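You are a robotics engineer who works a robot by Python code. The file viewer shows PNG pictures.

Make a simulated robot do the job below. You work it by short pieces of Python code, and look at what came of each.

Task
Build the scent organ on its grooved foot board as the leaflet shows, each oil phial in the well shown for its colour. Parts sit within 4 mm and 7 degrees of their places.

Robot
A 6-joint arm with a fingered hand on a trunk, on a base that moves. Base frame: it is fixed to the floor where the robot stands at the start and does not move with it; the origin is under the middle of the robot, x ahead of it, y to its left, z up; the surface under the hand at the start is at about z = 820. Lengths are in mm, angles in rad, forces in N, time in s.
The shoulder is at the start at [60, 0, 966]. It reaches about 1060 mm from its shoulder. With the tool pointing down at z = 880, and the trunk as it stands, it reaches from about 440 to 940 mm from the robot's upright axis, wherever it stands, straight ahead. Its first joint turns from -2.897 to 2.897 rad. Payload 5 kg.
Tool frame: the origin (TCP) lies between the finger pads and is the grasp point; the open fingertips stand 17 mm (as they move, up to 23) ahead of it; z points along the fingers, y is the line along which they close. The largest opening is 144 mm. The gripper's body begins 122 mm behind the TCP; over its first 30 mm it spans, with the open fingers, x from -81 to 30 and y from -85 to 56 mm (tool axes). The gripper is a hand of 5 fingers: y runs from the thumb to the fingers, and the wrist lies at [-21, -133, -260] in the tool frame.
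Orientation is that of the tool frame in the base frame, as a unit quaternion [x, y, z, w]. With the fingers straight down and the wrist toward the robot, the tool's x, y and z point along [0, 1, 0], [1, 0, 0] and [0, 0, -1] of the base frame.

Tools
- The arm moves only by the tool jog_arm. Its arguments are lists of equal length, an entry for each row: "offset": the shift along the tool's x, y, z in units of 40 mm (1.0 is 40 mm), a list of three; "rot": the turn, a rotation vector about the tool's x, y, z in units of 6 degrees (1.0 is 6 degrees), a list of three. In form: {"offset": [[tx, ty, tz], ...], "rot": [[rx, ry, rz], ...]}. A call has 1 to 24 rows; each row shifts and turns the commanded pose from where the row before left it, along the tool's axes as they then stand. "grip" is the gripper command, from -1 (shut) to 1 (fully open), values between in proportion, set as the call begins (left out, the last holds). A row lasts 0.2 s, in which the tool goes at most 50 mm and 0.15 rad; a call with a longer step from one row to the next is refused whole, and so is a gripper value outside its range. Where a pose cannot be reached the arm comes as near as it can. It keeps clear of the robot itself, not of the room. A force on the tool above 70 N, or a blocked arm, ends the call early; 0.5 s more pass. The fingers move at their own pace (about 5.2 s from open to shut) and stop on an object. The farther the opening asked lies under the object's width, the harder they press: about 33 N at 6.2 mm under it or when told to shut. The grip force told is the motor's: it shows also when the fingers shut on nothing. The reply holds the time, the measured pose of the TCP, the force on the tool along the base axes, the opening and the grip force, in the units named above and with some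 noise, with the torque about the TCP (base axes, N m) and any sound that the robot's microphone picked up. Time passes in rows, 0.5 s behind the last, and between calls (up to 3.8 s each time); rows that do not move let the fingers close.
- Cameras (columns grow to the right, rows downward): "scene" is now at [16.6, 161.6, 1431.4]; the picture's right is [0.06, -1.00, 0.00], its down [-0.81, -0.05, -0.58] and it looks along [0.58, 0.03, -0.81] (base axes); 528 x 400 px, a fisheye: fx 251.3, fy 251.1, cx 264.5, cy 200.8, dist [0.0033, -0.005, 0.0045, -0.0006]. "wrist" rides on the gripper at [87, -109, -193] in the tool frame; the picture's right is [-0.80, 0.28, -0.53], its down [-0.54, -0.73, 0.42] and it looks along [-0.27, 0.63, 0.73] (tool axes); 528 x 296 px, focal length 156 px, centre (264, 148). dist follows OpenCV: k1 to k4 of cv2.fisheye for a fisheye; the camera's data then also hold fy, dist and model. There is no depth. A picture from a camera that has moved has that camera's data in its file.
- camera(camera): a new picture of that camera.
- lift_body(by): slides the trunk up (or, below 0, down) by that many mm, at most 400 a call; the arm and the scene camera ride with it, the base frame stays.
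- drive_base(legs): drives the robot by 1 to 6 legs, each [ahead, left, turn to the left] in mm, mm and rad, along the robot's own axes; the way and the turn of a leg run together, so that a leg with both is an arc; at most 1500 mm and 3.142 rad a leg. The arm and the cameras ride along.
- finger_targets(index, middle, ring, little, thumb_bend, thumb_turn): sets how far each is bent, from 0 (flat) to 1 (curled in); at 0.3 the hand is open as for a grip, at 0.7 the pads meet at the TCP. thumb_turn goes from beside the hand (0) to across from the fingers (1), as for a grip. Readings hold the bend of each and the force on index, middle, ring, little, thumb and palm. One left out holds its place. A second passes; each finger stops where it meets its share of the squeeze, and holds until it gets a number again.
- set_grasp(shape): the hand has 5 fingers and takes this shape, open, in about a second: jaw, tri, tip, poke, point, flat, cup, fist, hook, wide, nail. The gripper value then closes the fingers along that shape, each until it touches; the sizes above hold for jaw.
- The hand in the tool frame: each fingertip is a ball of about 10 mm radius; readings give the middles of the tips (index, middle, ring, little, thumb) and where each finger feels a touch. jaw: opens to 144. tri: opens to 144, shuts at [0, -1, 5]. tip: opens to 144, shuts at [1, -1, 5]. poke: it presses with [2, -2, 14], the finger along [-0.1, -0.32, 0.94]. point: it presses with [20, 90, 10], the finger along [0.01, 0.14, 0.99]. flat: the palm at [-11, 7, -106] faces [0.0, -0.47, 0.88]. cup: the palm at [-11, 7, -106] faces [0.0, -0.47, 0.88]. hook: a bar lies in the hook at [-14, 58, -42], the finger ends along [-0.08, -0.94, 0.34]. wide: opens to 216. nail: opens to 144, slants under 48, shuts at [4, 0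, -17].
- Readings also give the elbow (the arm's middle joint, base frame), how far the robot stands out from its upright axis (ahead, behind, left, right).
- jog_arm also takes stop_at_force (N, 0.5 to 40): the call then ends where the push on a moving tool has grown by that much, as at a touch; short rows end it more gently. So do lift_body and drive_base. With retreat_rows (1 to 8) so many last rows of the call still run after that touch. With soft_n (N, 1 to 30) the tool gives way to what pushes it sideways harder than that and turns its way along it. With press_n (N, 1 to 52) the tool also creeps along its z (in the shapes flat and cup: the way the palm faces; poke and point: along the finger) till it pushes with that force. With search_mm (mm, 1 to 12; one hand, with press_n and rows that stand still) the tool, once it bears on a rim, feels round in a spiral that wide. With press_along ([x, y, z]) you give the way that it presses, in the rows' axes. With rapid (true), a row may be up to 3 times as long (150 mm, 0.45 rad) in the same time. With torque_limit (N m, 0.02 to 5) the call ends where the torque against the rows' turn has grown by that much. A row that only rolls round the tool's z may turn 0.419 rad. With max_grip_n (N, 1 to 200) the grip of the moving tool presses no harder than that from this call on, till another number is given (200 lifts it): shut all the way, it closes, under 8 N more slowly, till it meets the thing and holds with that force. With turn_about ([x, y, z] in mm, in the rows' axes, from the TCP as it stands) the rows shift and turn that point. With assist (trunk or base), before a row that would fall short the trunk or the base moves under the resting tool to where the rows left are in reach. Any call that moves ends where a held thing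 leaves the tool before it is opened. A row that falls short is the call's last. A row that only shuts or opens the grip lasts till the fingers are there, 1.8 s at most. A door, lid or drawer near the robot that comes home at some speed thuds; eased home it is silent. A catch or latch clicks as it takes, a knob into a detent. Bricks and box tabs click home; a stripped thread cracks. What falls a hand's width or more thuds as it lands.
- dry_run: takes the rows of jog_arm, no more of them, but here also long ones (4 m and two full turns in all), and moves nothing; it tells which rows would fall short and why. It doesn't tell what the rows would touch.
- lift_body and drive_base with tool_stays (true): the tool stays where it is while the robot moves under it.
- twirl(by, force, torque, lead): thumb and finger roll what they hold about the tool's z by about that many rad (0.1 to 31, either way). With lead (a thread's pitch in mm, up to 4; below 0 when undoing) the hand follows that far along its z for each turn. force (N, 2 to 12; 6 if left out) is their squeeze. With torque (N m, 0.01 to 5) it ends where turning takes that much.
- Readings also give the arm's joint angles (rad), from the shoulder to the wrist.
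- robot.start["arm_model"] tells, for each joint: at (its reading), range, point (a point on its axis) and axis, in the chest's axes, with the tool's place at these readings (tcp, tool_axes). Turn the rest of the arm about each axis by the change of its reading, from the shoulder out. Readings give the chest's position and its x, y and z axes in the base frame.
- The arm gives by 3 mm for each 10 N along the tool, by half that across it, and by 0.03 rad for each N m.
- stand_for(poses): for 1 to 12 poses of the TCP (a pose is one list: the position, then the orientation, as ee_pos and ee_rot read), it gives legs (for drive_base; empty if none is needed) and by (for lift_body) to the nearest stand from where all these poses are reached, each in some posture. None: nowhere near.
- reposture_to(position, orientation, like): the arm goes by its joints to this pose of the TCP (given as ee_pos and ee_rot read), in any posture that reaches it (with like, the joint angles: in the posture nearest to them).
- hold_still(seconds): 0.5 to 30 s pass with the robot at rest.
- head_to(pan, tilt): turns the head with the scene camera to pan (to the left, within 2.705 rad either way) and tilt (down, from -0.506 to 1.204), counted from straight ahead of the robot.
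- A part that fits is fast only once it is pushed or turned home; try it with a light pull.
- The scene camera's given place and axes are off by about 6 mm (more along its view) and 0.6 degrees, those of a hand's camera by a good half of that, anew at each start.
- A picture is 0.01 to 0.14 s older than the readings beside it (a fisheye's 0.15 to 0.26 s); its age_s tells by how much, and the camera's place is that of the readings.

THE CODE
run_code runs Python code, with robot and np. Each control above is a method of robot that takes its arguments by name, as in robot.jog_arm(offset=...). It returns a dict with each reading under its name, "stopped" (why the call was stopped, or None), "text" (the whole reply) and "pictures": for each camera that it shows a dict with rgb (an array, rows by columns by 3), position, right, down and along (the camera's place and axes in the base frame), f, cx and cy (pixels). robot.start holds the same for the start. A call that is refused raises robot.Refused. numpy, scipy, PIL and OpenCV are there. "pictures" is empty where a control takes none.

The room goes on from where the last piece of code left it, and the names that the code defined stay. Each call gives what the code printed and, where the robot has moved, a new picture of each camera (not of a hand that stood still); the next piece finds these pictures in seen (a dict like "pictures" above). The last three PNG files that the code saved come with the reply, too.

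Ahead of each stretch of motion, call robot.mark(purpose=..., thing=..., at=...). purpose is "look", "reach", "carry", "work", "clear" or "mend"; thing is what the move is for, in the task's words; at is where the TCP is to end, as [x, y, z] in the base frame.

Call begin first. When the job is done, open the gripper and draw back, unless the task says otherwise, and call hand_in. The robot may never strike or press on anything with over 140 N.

Request:
begin()

```text
The code runs in /workdir/runs/start0.
clock: 0.0
ee_pos: [437.0, 315.2, 1047.0]
ee_rot: [0.707, 0.707, -0.001, 0.0]
force: [-0.5, 0.1, 0.4]
wrist_torque: [0.0, -0.01, 0.0]
width: 143.6
grip_force: 0.1
shape: jaw
bend: [0.3, 0.3, 0.3, 0.3, 0.3, 0.97]
finger forces: [0.1, 0.0, 0.0, 0.0, 0.0, 0.0]
fingertips: [[9.8, 81.4, 5.0], [-16.4, 81.9, 5.9], [-38.6, 83.5, -0.6], [-60.6, 79.6, -26.0], [0.4, -82.6, 3.1]]
joint angles: [-0.874, -0.197, 0.0, 1.894, -0.904, 1.255, 0.707]
elbow: [38.5, -23.2, 1319.7]
trunk travel left (down, up): [-375.0, 215.0]
robot x, y, heading: [1.2, 3.6, 0.0]
stands out: [545.0, 319.0, 420.0, 319.0]
chest position: [1.0, 0.1, 965.2]
chest axes: [[1.0, 0.0, -0.0003], [0.0, 1.0, -0.001], [0.0003, 0.001, 1.0]]
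head pan, tilt: [0.056, 0.946]
at 0 s; pictures: scene, wrist
```

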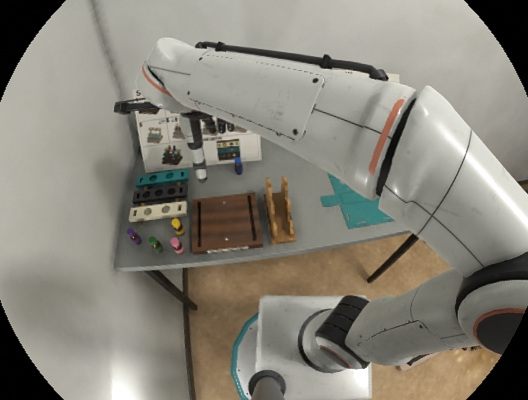

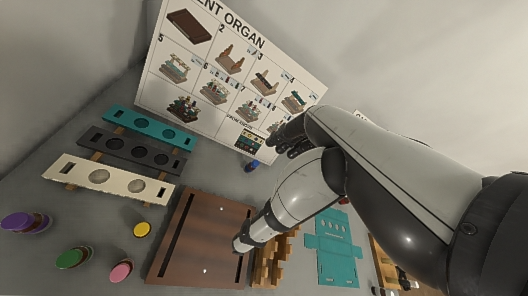

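```python
import numpy as np, cv2
from PIL import Image
print(robot.start.keys())
print(robot.start['arm_model'])
P=robot.start['pictures']
for k,v in P.items():
    print(k,{a:(b if a!='rgb' else b.shape) for a,b in v.items()})
def save(rgb,name,box=None,s=3):
    im=Image.fromarray(np.asarray(rgb).astype(np.uint8))
    if box: im=im.crop(box)
    im=im.resize((int(im.width*s),int(im.height*s)),Image.BICUBIC)
    im.save(name)
save(P['scene']['rgb'],'s.png',(100,70,400,290),5)
save(P['wrist']['rgb'],'w.png',None,3)
save(P['wrist']['rgb'],'w2.png',(130,0,340,170),7)
```

```text
dict_keys(['stopped', 'text', 'clock', 'ee_pos', 'ee_rot', 'force', 'wrist_torque', 'width', 'grip_force', 'shape', 'bend', 'finger forces', 'fingertips', 'joint angles', 'elbow', 'trunk travel left (down, up)', 'robot x, y, heading', 'stands out', 'chest position', 'chest axes', 'head pan, tilt', 'pictures', 'arm_model'])
{'at': [-0.87528, -0.19775, 0.0, 1.89403, -0.90391, 1.25559, 0.70616], 'range': [[-2.86234, 2.86234], [-1.46608, 2.05949], [0.0, 0.0], [0.03491, 2.56563], [-2.86234, 2.86234], [-2.86234, 2.86234], [-3.00197, 3.00197]], 'point': [[59.8, -0.8, -171.4], [59.8, -1.0, 0.3], [46.4, -17.1, 104.3], [39.7, -25.3, 354.8], [126.3, 78.5, 377.3], [303.7, 291.0, 342.7], [345.8, 291.1, 286.8]], 'axis': [[0.0003, 0.001, -1.0], [-0.7677, 0.6408, 0.0005], [0.0, 0.0, 0.0], [-0.7677, 0.6408, 0.0005], [0.6358, 0.7618, -0.1241], [-0.1476, 0.6596, -0.737], [0.6021, 0.0009, -0.7984]], 'slides': [False, False, False, False, False, False, False], 'tcp': [437.1, 312.6, 82.5], 'tool_axes': [[-0.0001, 1.0, 0.0011], [1.0, 0.0001, 0.0003], [0.0003, 0.0011, -1.0]]}
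scene {'position': array([  16.6,  161.6, 1431.4]), 'right': array([ 0.0555, -0.9985,  0.001 ]), 'down': array([-0.8104, -0.0457, -0.584 ]), 'along': array([ 0.5832,  0.0316, -0.8117]), 'f': 251.3, 'cx': 264.5, 'cy': 200.8, 'fy': 251.1, 'dist': array([ 0.0033, -0.005 ,  0.0045, -0.0006]), 'model': 'fisheye', 'age_s': 0.175, 'rgb': (400, 528, 3)}
wrist {'position': array([ 327.6,  401.6, 1240.6]), 'right': array([ 0.2854, -0.7955,  0.5346]), 'down': array([-0.7239, -0.5445, -0.4236]), 'along': array([ 0.6281, -0.2661, -0.7312]), 'f': 156.1, 'cx': 264.0, 'cy': 148.0, 'age_s': 0.135, 'rgb': (296, 528, 3)}
at 0 s; pictures: s.png, w.png, w2.png
```

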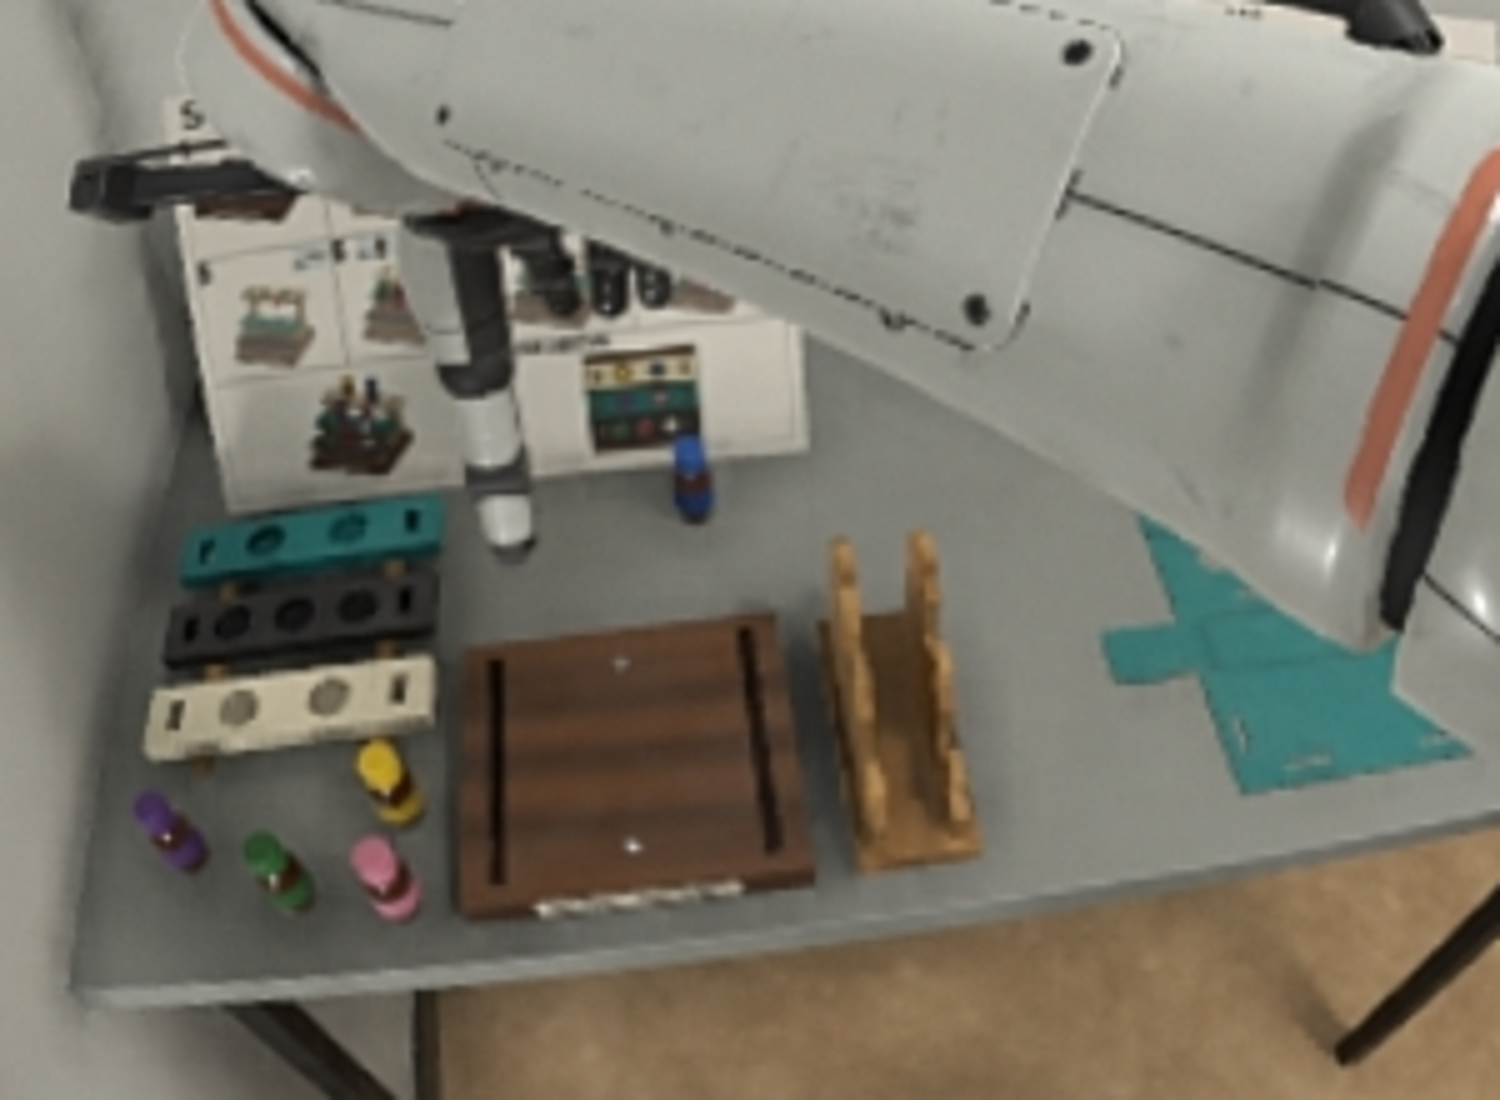

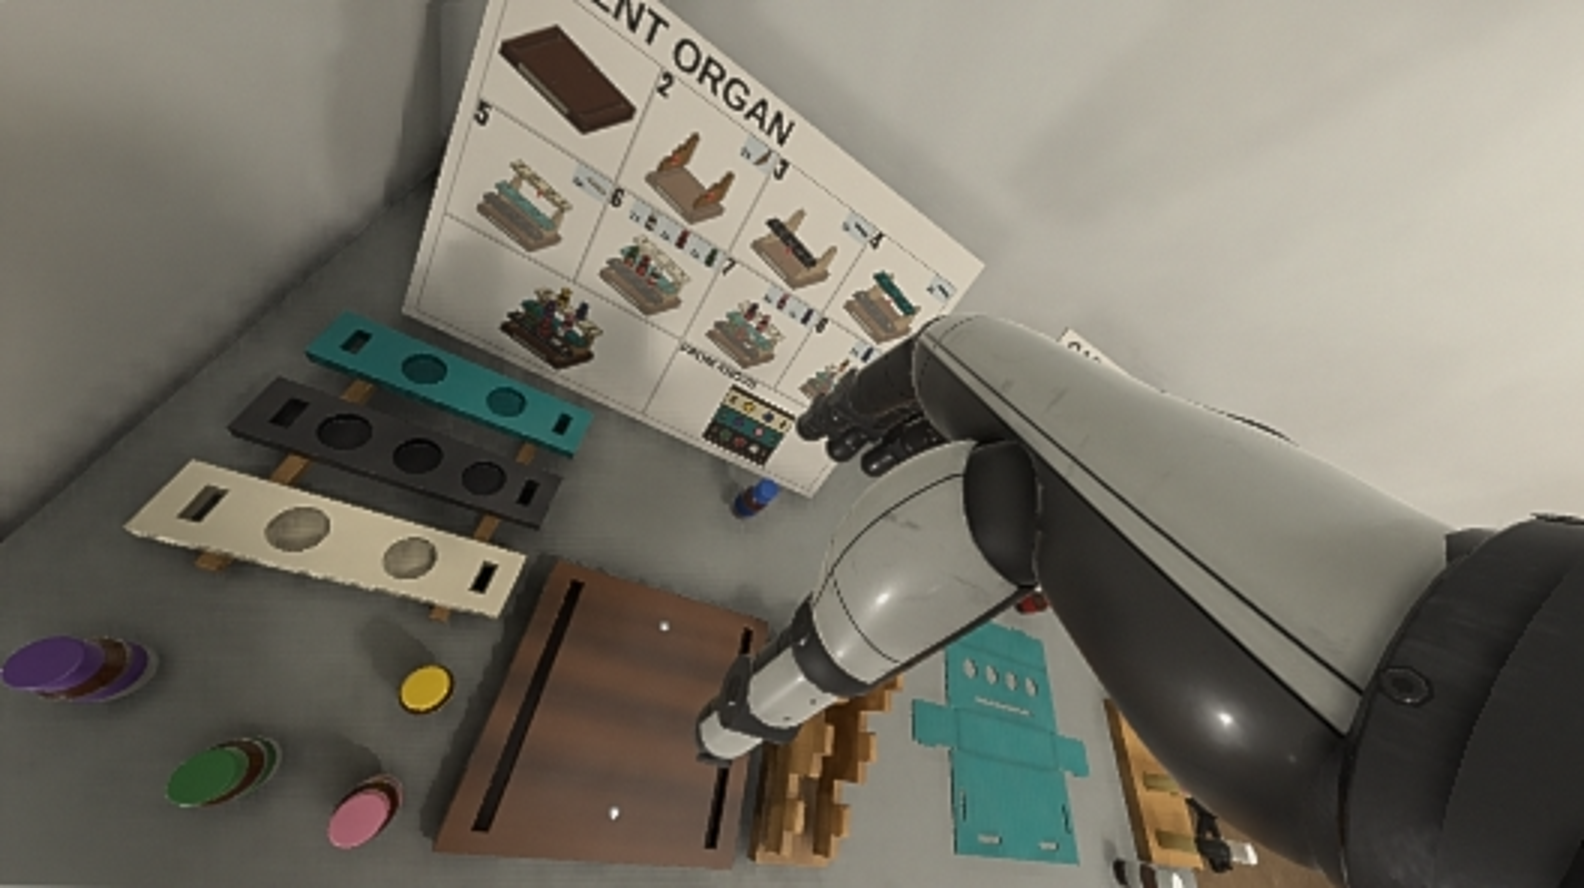

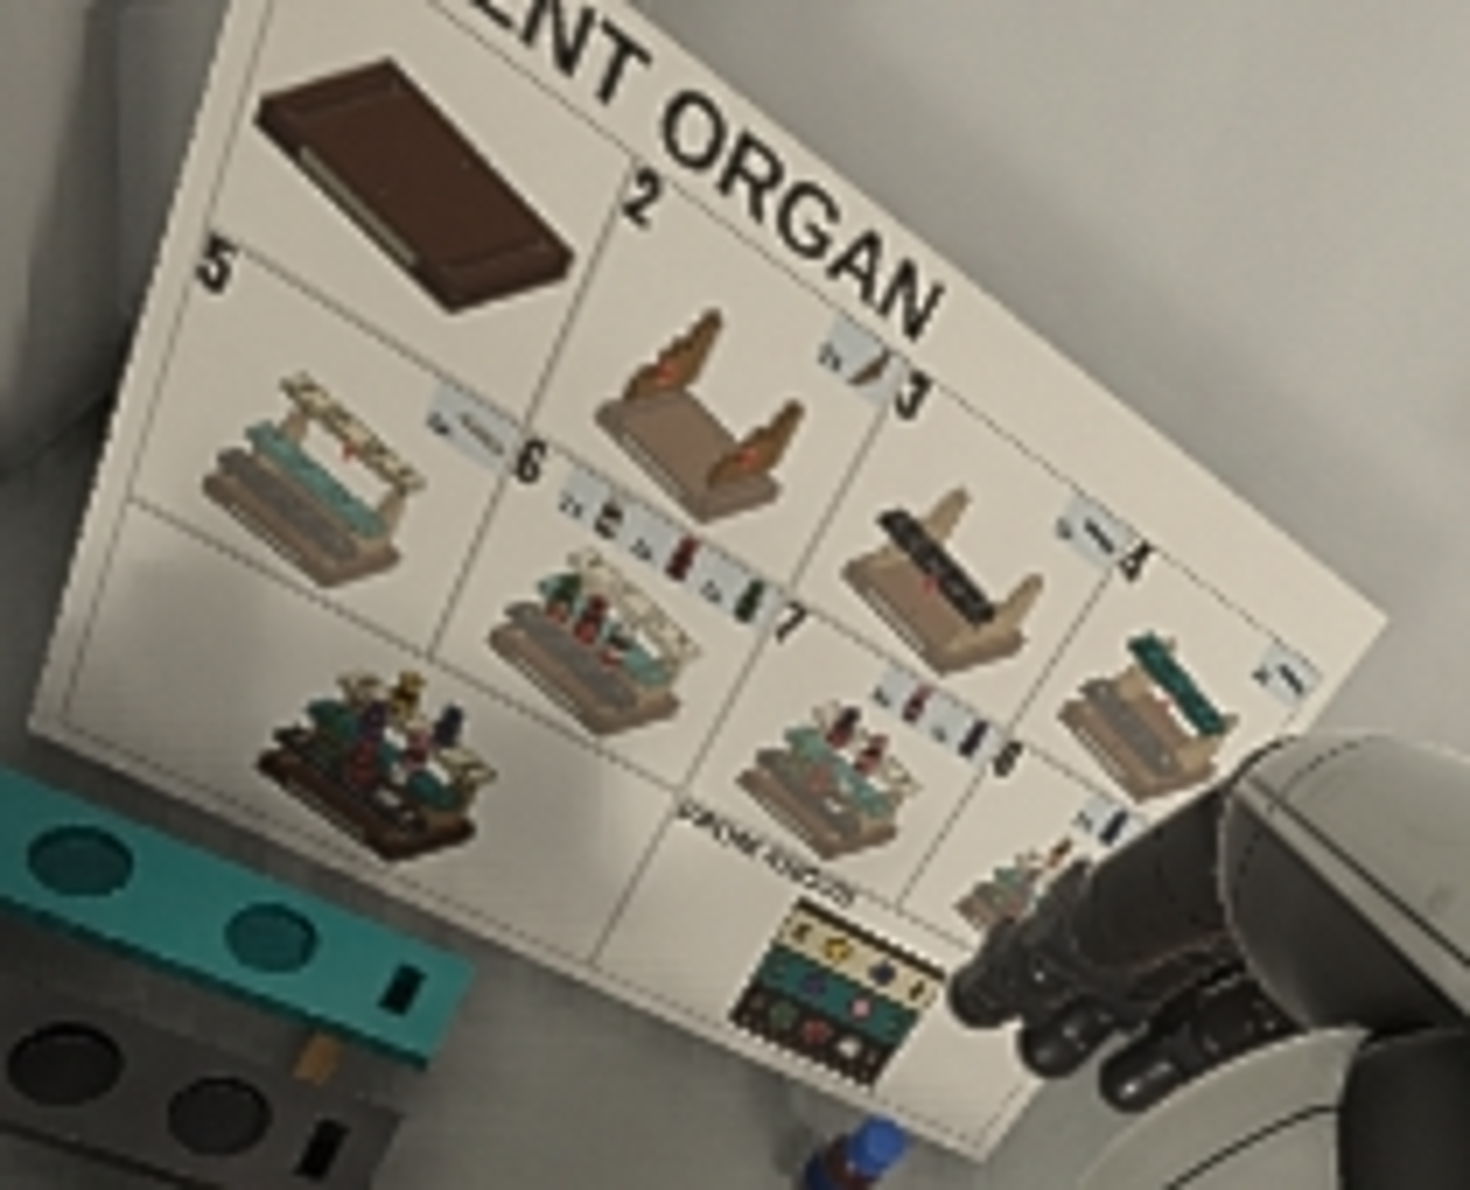

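```python
from scipy.spatial.transform import Rotation as Rot
from scipy.optimize import least_squares
from PIL import ImageDraw
def shot(cam,n=6):
    ps=[robot.camera(camera=cam)['pictures'][cam] for i in range(n)]
    p=dict(ps[-1]); p['rgb']=np.mean([q['rgb'].astype(float) for q in ps],0)
    for k in ['position','right','down','along']:
        p[k]=np.mean([q[k] for q in ps],0)
    return p
def proj(p,X):
    X=np.asarray(X,float); d=X-p['position']
    x=d@p['right']; y=d@p['down']; z=d@p['along']
    if p.get('model')=='fisheye':
        r=np.hypot(x,y)+1e-12; th=np.arctan2(r,z); k=p['dist']
        td=th*(1+k[0]*th**2+k[1]*th**4+k[2]*th**6+k[3]*th**8)
        return np.stack([p['cx']+p['f']*td*x/r,p['cy']+p['fy']*td*y/r],-1)
    z=np.where(z>1e-3,z,1e-3)
    return np.stack([p['cx']+p['f']*x/z,p['cy']+p['f']*y/z],-1)
def ray(p,u,v):
    if p.get('model')=='fisheye':
        a=(u-p['cx'])/p['f']; b=(v-p['cy'])/p['fy']; td=np.hypot(a,b)+1e-12; th=td; k=p['dist']
        for i in range(10): th=td/(1+k[0]*th**2+k[1]*th**4+k[2]*th**6+k[3]*th**8)
        d=np.array([np.sin(th)*a/td,np.sin(th)*b/td,np.cos(th)])
    else:
        d=np.array([(u-p['cx'])/p['f'],(v-p['cy'])/p['f'],1]); d/=np.linalg.norm(d)
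    return d[0]*p['right']+d[1]*p['down']+d[2]*p['along']
def hit(p,u,v,z):
    d=ray(p,u,v); return p['position']+d*(z-p['position'][2])/d[2]
def tri(obs):
    A=np.zeros((3,3));b=np.zeros(3)
    for p,u,v in obs:
        d=ray(p,u,v); M=np.eye(3)-np.outer(d,d); A+=M;b+=M@p['position']
    X=np.linalg.solve(A,b)
    return X.round(1),[np.round(proj(p,X)-[u,v],2) for p,u,v in obs]
# pixel convention: continuous coords, pixel i spans i..i+1
def ortho(p,z,x0,x1,y0,y1,s=3,name=None,grid=50,gain=1.0,gamma=1.0):
    xs=x1-(np.arange(int((x1-x0)*s))+.5)/s; ys=y1-(np.arange(int((y1-y0)*s))+.5)/s
    X,Y=np.meshgrid(xs,ys,indexing='ij')
    uv=proj(p,np.stack([X,Y,np.full_like(X,z)],-1)).astype(np.float32)-0.5
    im=cv2.remap(np.asarray(p['rgb']).astype(np.float32),uv[...,0],uv[...,1],cv2.INTER_CUBIC)
    im=255*np.clip(im*gain/255,0,1)**gamma
    im=Image.fromarray(im.astype(np.uint8)); d=ImageDraw.Draw(im,'RGBA')
    if grid:
        for x in range(int(np.ceil(x0/grid)*grid),int(x1),grid):
            d.line([(0,(x1-x)*s),(im.width,(x1-x)*s)],fill=(255,255,0,70)); d.text((2,(x1-x)*s),str(x),fill=(255,255,0))
        for y in range(int(np.ceil(y0/grid)*grid),int(y1),grid):
            d.line([((y1-y)*s,0),((y1-y)*s,im.height)],fill=(255,255,0,70)); d.text(((y1-y)*s+2,2),str(y),fill=(255,255,0))
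    if name: im.save(name)
    return im
S0=shot('scene',10); W0=shot('wrist',10)
print(S0['position'],W0['position'])
ortho(S0,820,250,850,-400,650,1.5,'a.png'); ortho(W0,820,250,850,-400,650,1.5,'b.png')
save(W0['rgb'],'c.png',(230,170,440,296),7)
```

```text
[  16.6  161.6 1431.4] [ 327.6  401.6 1240.6]
at 0 s; pictures: a.png, b.png, c.png
```

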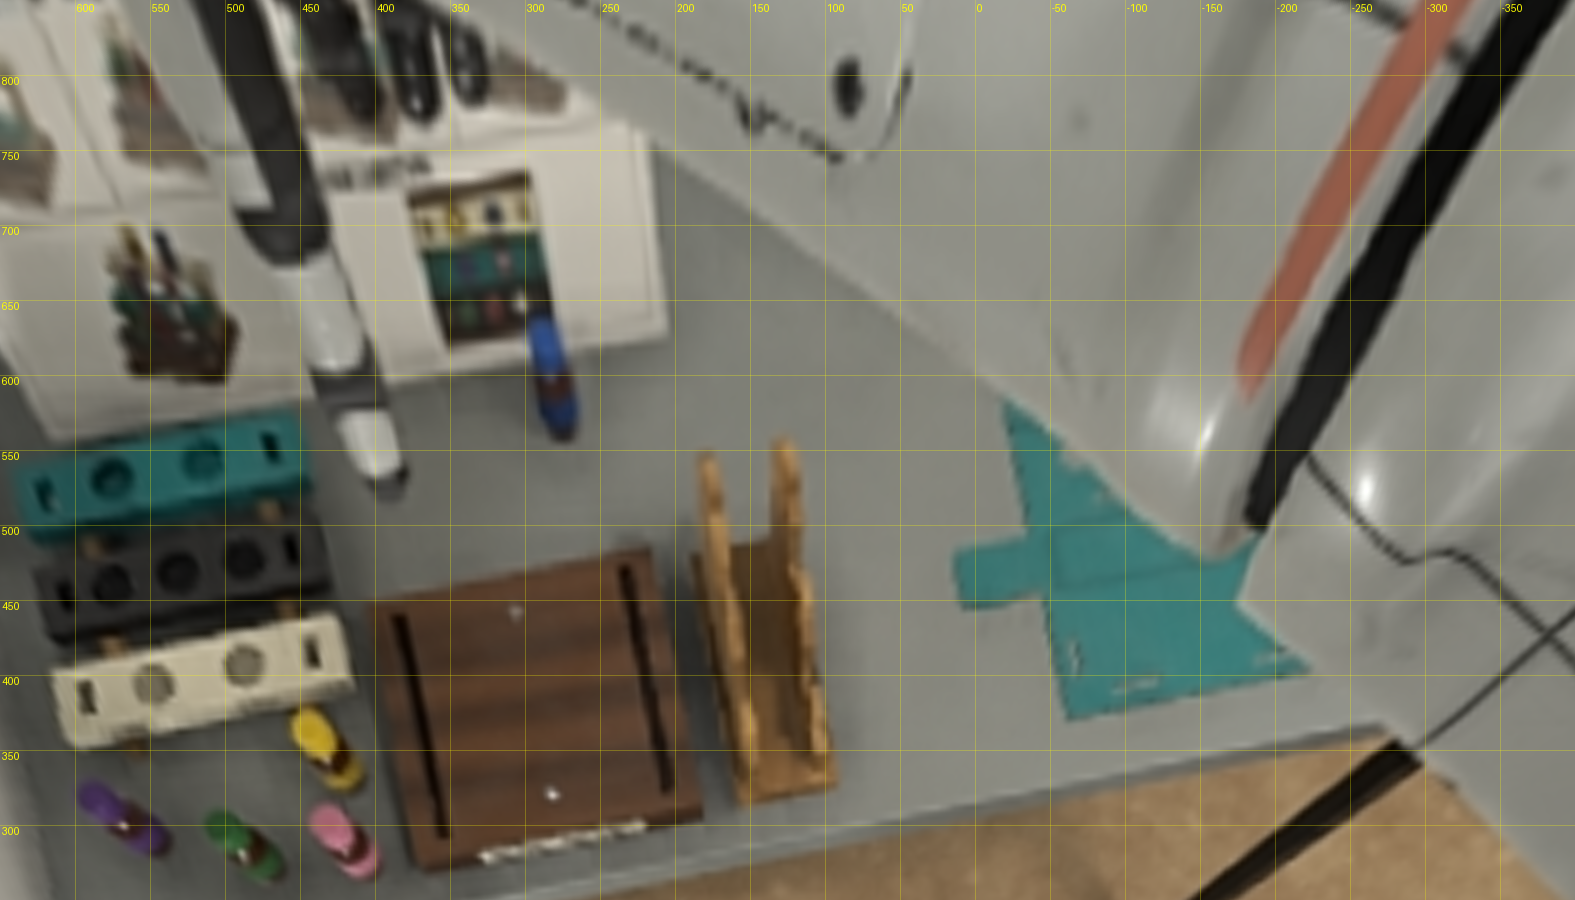

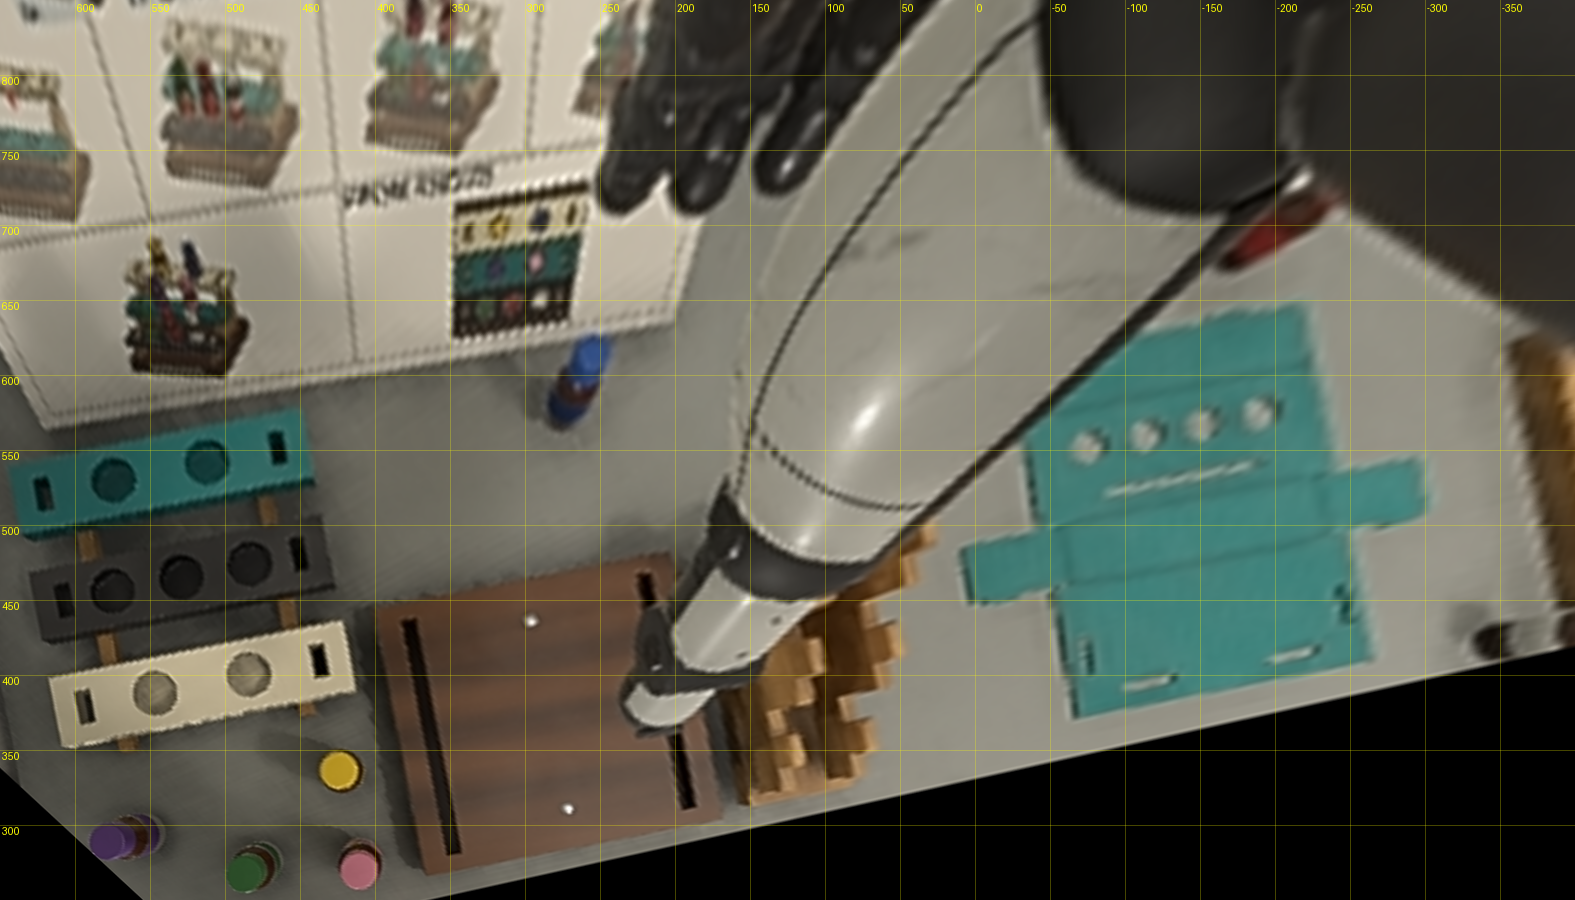

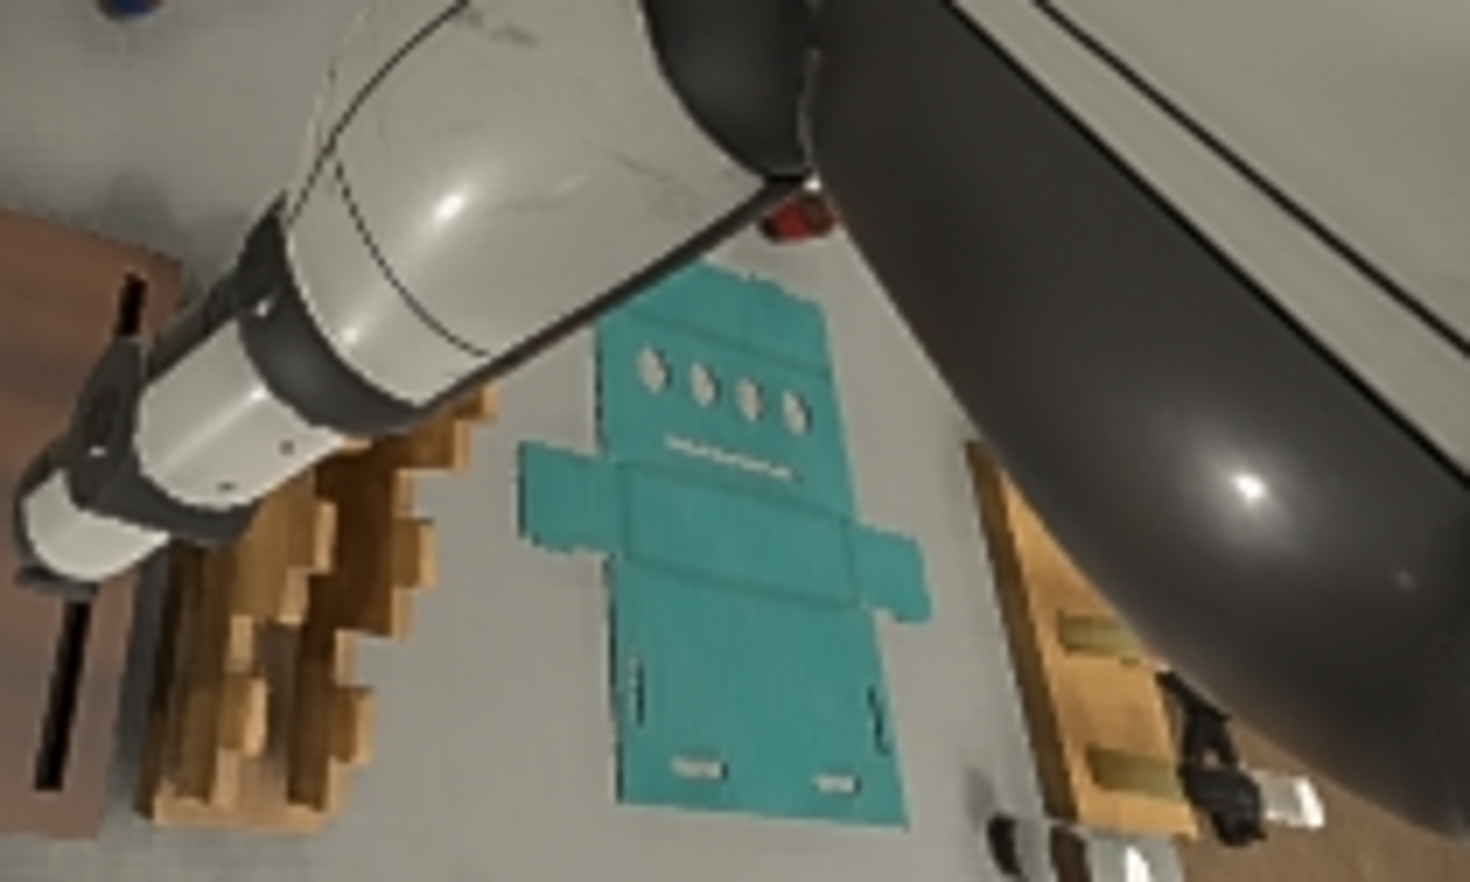

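```python
def zoom(p,box,s,name,pts=None,lines=None,step=10,gain=1.0,gamma=1.0,grid=True):
    x0,y0,x1,y1=box
    a=np.asarray(p['rgb']).astype(np.float32)[y0:y1,x0:x1]
    a=cv2.resize(a,None,fx=s,fy=s,interpolation=cv2.INTER_CUBIC)
    a=255*np.clip(a*gain/255,0,1)**gamma
    im=Image.fromarray(a.astype(np.uint8)); d=ImageDraw.Draw(im,'RGBA')
    for x in range(int(np.ceil(x0/step)*step),x1,step):
        d.line([((x-x0)*s,0),((x-x0)*s,im.height if grid else 8)],fill=(255,255,0,45 if grid else 255)); d.text(((x-x0)*s+2,2),str(x),fill=(255,255,0))
    for y in range(int(np.ceil(y0/step)*step),y1,step):
        d.line([(0,(y-y0)*s),(im.width if grid else 8,(y-y0)*s)],fill=(255,255,0,45 if grid else 255)); d.text((2,(y-y0)*s),str(y),fill=(255,255,0))
    if pts is not None:
        for X in pts:
            u,v=(proj(p,X)-[x0,y0])*s; d.ellipse([u-3,v-3,u+3,v+3],outline=(255,0,255,255))
    if lines is not None:
        for L in lines:
            L=np.asarray(L,float); Q=np.concatenate([np.linspace(L[i],L[i+1],6) for i in range(len(L)-1)])
            uv=(proj(p,Q)-[x0,y0])*s
            if np.abs(uv).max()<2e4: d.line([tuple(q) for q in uv],fill=(0,255,0,200))
    im.save(name)
zoom(S0,(180,165,310,260),11,'a.png',gamma=0.75)
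zoom(W0,(135,175,310,296),9,'b.png',gamma=0.75)
zoom(W0,(0,95,210,296),6,'c.png',gamma=0.75)
```

```text
at 0 s; pictures: a.png, b.png, c.png
```

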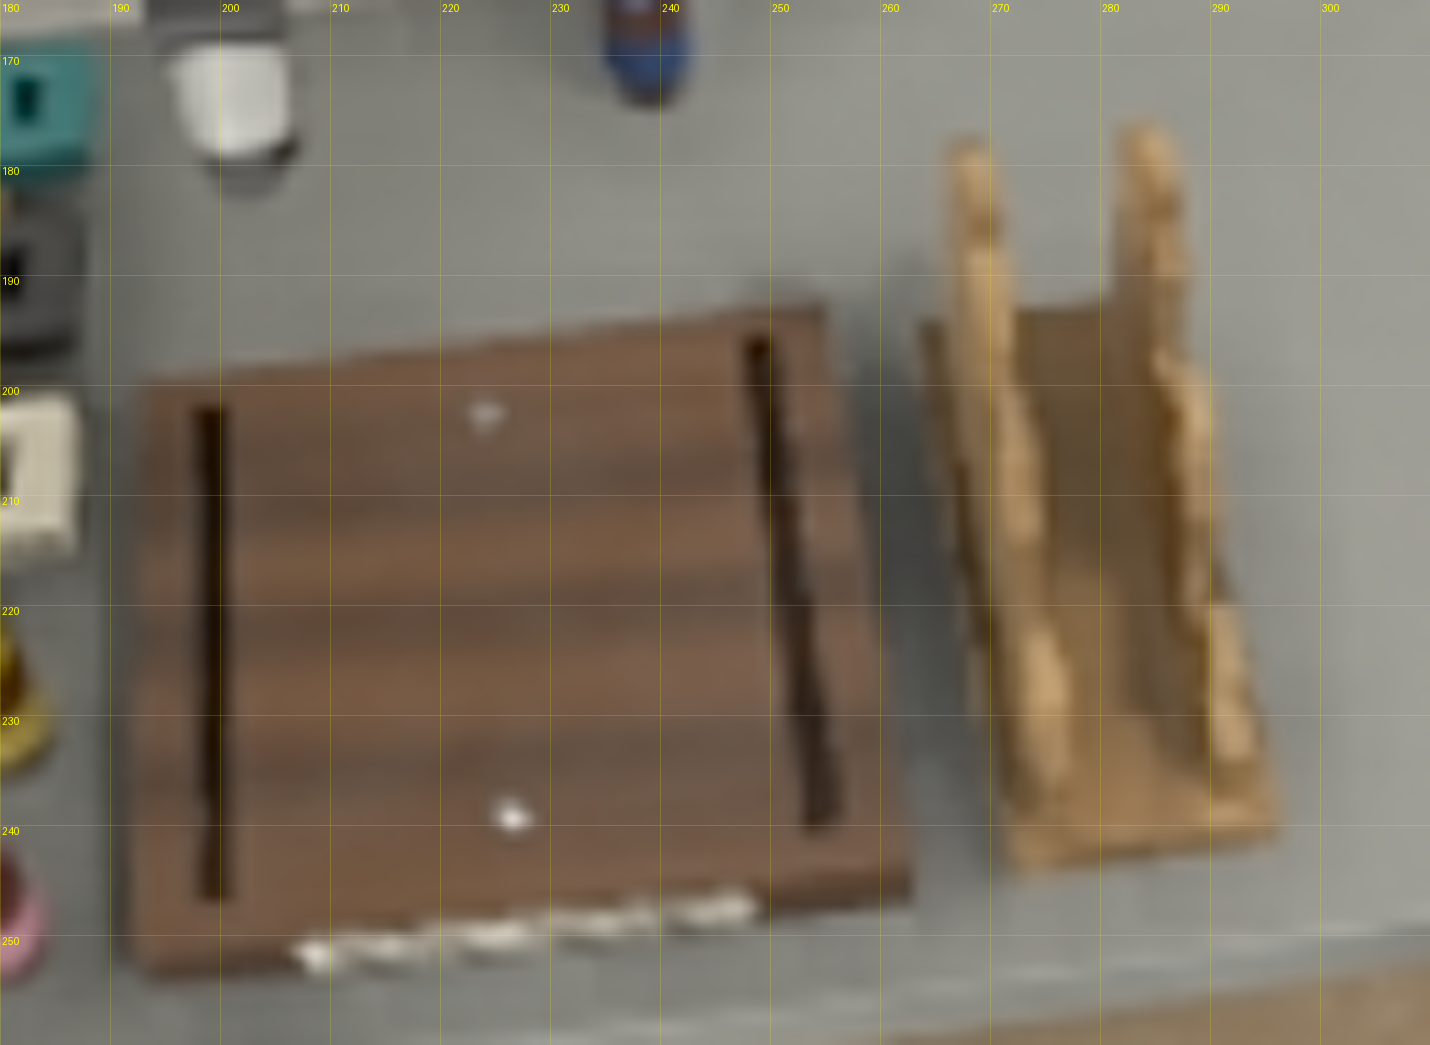

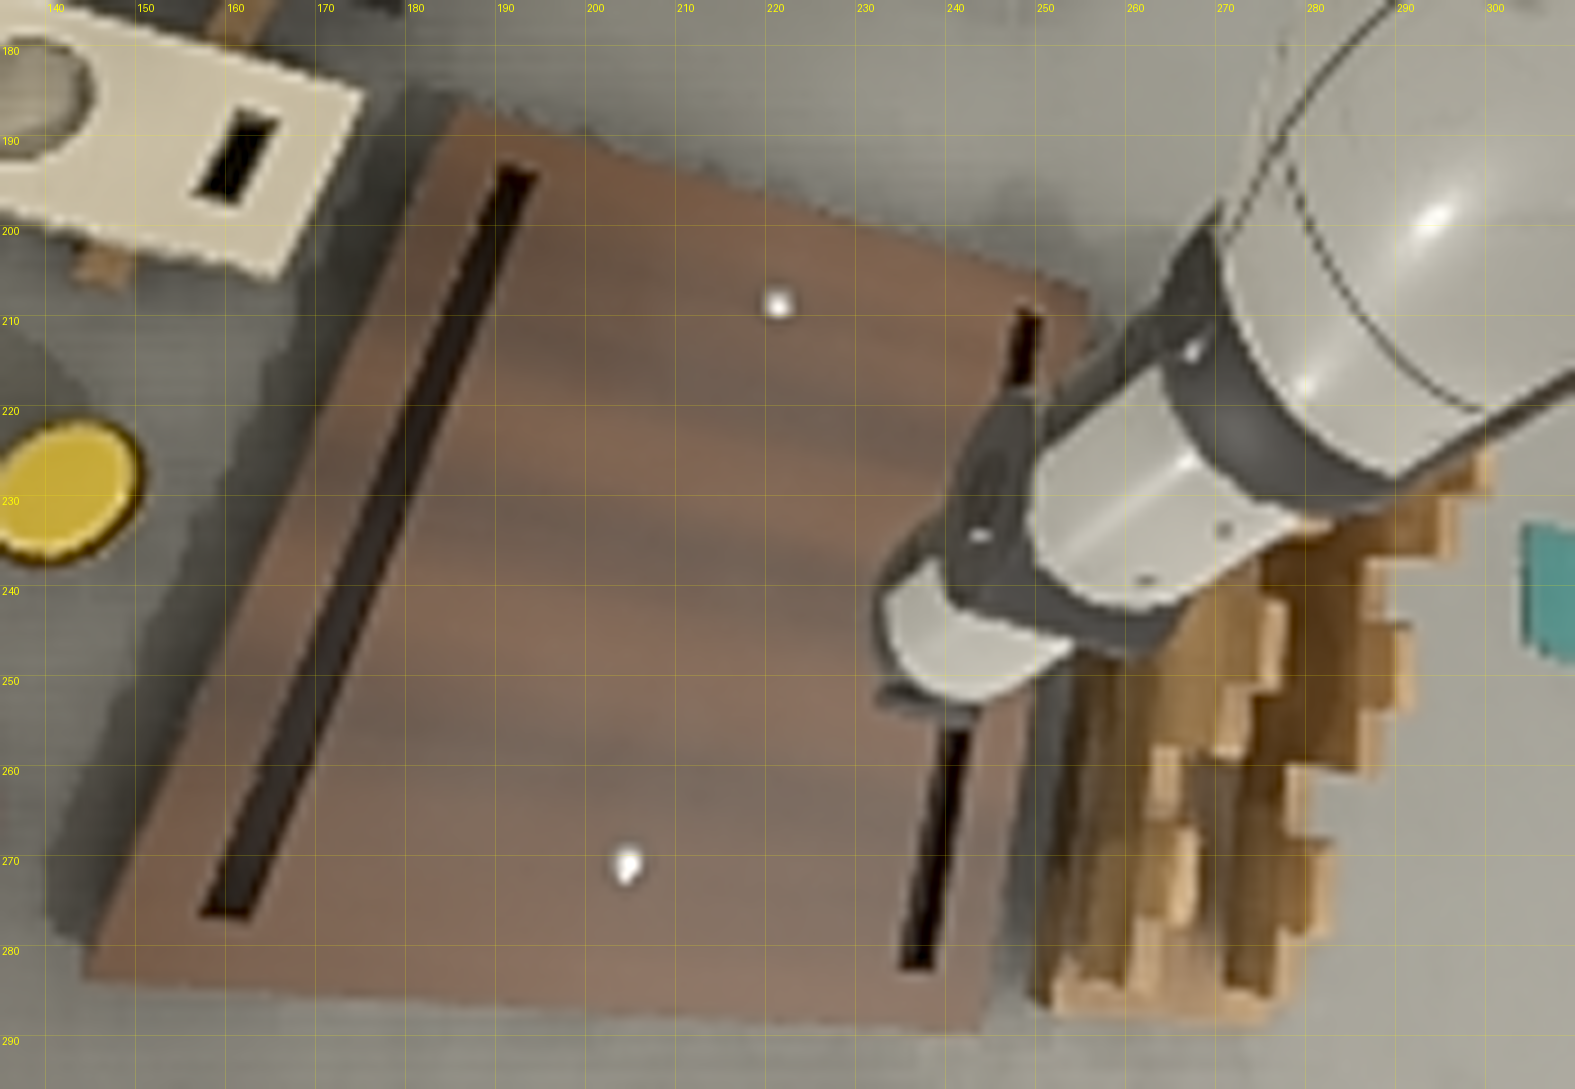

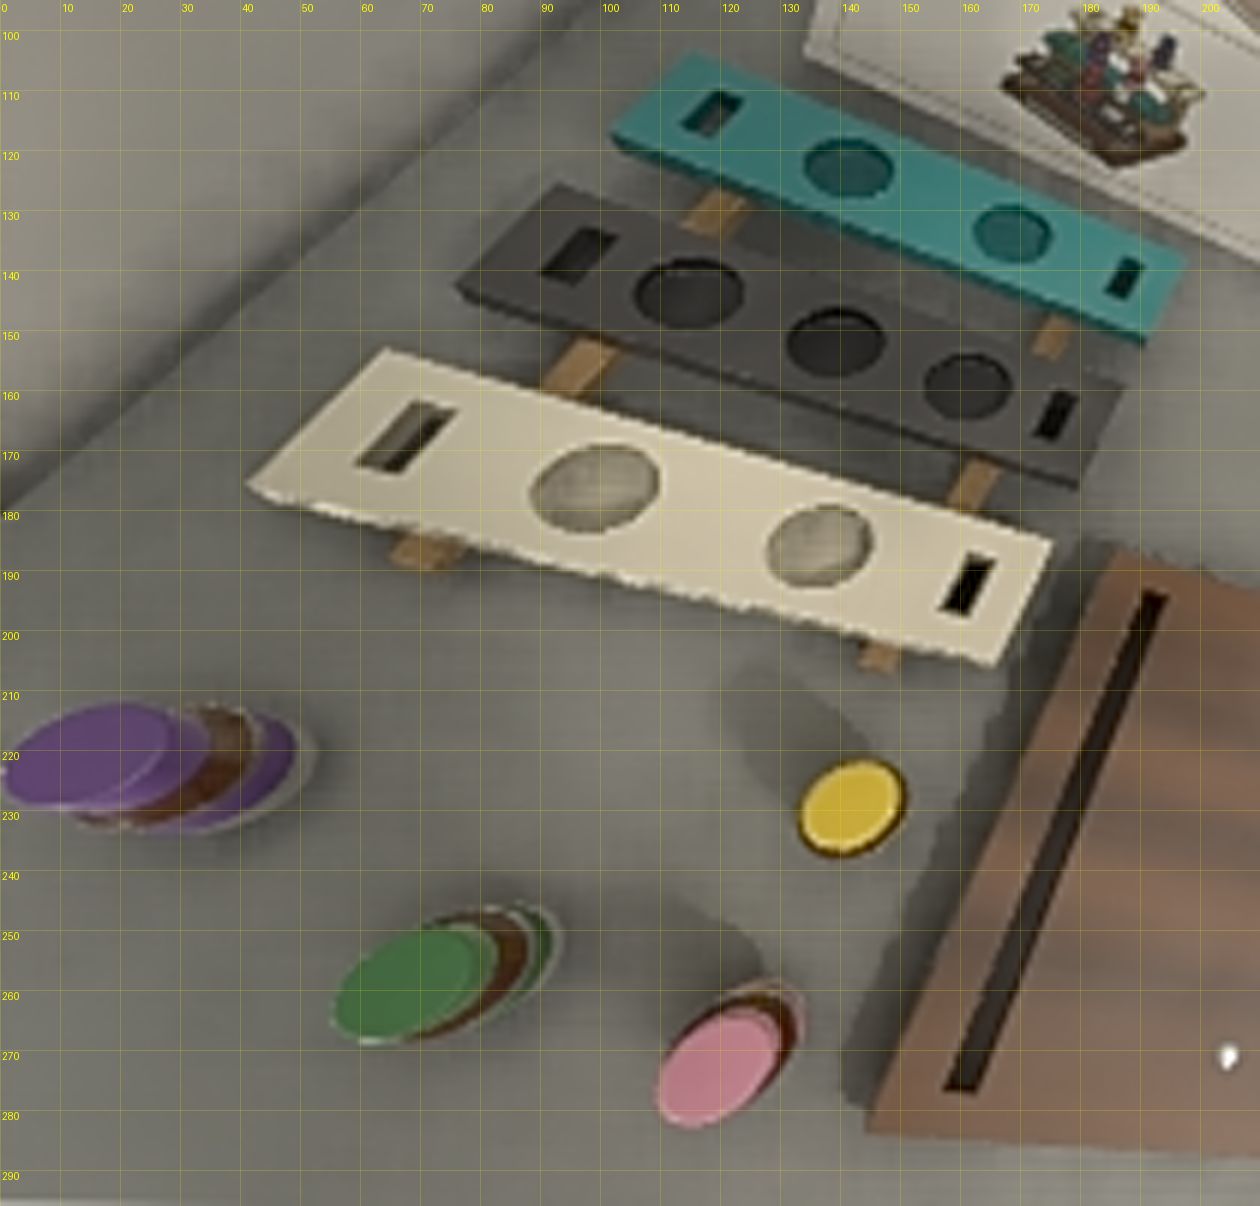

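```python
def A(x,y): return (S0,180+x/11,165+y/11)
def B(x,y): return (W0,135+x/9,175+y/9)
feat={'screw_back':(A(486,413),B(778,304)),'screw_front':(A(512,817),B(627,863)),
'gL_back':(A(210,405),B(521,169)),'gL_front':(A(213,902),B(224,918)),
'gR_back':(A(757,335),B(1031,311)),'gR_front':(A(825,832),B(915,971)),
'cBL':(A(140,378),B(462,108)),'cBR':(A(825,303),B(1090,290)),'cFR':(A(912,868),B(980,1032)),
'p1_t1':(A(1045,668),B(1185,872)),'p2_t1':(A(1227,640),B(1324,888)),'p1_t2':(A(1015,425),B(1274,645)),'p2_t2':(A(1195,400),B(1405,667)),
'rackFL':(A(1010,858),B(1055,1018)),'rackFR':(A(1283,828),B(1270,1025))}
for k,v in feat.items(): print(k,tri(v))
zoom(S0,(120,160,200,260),12,'a.png',gamma=0.75)
AM=robot.start['arm_model']
q0=np.array(AM['at']); PT=np.array(AM['point']); AX=np.array(AM['axis']); RG=np.array(AM['range'])
def fk(q,allp=False):
    R=np.eye(3); t=np.zeros(3); ps=[]
    for i in range(7):
        ps.append(R@PT[i]+t)
        if i==2: continue
        Ri=Rot.from_rotvec(AX[i]/np.linalg.norm(AX[i])*(q[i]-q0[i])).as_matrix()
        ti=PT[i]-Ri@PT[i]
        t=R@ti+t; R=R@Ri
    p=R@np.array(AM['tcp'])+t; Rt=R@np.array(AM['tool_axes']).T
    return (p,Rt,np.array(ps)) if allp else (p,Rt)
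print(fk(q0))
print(robot.start['text'])
```

```text
screw_back (array([430.5, 301.3, 838.7]), [array([ 0.16, -0.24]), array([-0.31,  0.17])])
screw_front (array([311.3, 277.8, 839.5]), [array([ 0.13, -0.18]), array([-0.26,  0.2 ])])
gL_back (array([432.3, 379. , 833.9]), [array([ 0.3 , -0.32]), array([-0.58,  0.21])])
gL_front (array([282.8, 349.1, 837.4]), [array([-0.18,  0.04]), array([ 0.33, -0.08])])
gR_back (array([459.5, 231. , 840.9]), [array([ 0.3, -0.5]), array([-0.54,  0.34])])
gR_front (array([311.2, 201.9, 841.7]), [array([ 0.13, -0.21]), array([-0.24,  0.22])])
cBL (array([438.5, 400.1, 836.2]), [array([ 0.3, -0.3]), array([-0.58,  0.19])])
cBR (array([474.1, 213.7, 838.1]), [array([ 0.38, -0.65]), array([-0.67,  0.44])])
cFR (array([304.4, 180.3, 840.1]), [array([ 0.34, -0.43]), array([-0.57,  0.46])])
p1_t1 (array([346.9, 150.9, 865.5]), [array([ 0.43, -0.62]), array([-0.71,  0.55])])
p2_t1 (array([355.5, 108.1, 867. ]), [array([ 0.29, -0.48]), array([-0.48,  0.4 ])])
p1_t2 (array([395.4, 160.7, 896.4]), [array([ 0.44, -0.74]), array([-0.79,  0.58])])
p2_t2 (array([404.6, 118.1, 896.7]), [array([ 0.35, -0.65]), array([-0.63,  0.49])])
rackFL (array([311.4, 157.2, 833.8]), [array([ 0.31, -0.42]), array([-0.5 ,  0.42])])
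rackFR (array([324.8,  90.6, 831.1]), [array([ 0.48, -0.69]), array([-0.74,  0.62])])
(array([437.1, 312.6,  82.5]), array([[-1.0e-04,  1.0e+00,  3.0e-04],
       [ 1.0e+00,  1.0e-04,  1.1e-03],
       [ 1.1e-03,  3.0e-04, -1.0e+00]]))
clock: 0.0
ee_pos: [437.0, 315.2, 1047.0]
ee_rot: [0.707, 0.707, -0.001, 0.0]
force: [-0.5, 0.1, 0.4]
wrist_torque: [0.0, -0.01, 0.0]
width: 143.6
grip_force: 0.1
shape: jaw
bend: [0.3, 0.3, 0.3, 0.3, 0.3, 0.97]
finger forces: [0.1, 0.0, 0.0, 0.0, 0.0, 0.0]
fingertips: [[9.8, 81.4, 5.0], [-16.4, 81.9, 5.9], [-38.6, 83.5, -0.6], [-60.6, 79.6, -26.0], [0.4, -82.6, 3.1]]
joint angles: [-0.874, -0.197, 0.0, 1.894, -0.904, 1.255, 0.707]
elbow: [38.5, -23.2, 1319.7]
trunk travel left (down, up): [-375.0, 215.0]
robot x, y, heading: [1.2, 3.6, 0.0]
stands out: [545.0, 319.0, 420.0, 319.0]
chest position: [1.0, 0.1, 965.2]
chest axes: [[1.0, 0.0, -0.0003], [0.0, 1.0, -0.001], [0.0003, 0.001, 1.0]]
head pan, tilt: [0.056, 0.946]
at 0 s; pictures: a.png
```

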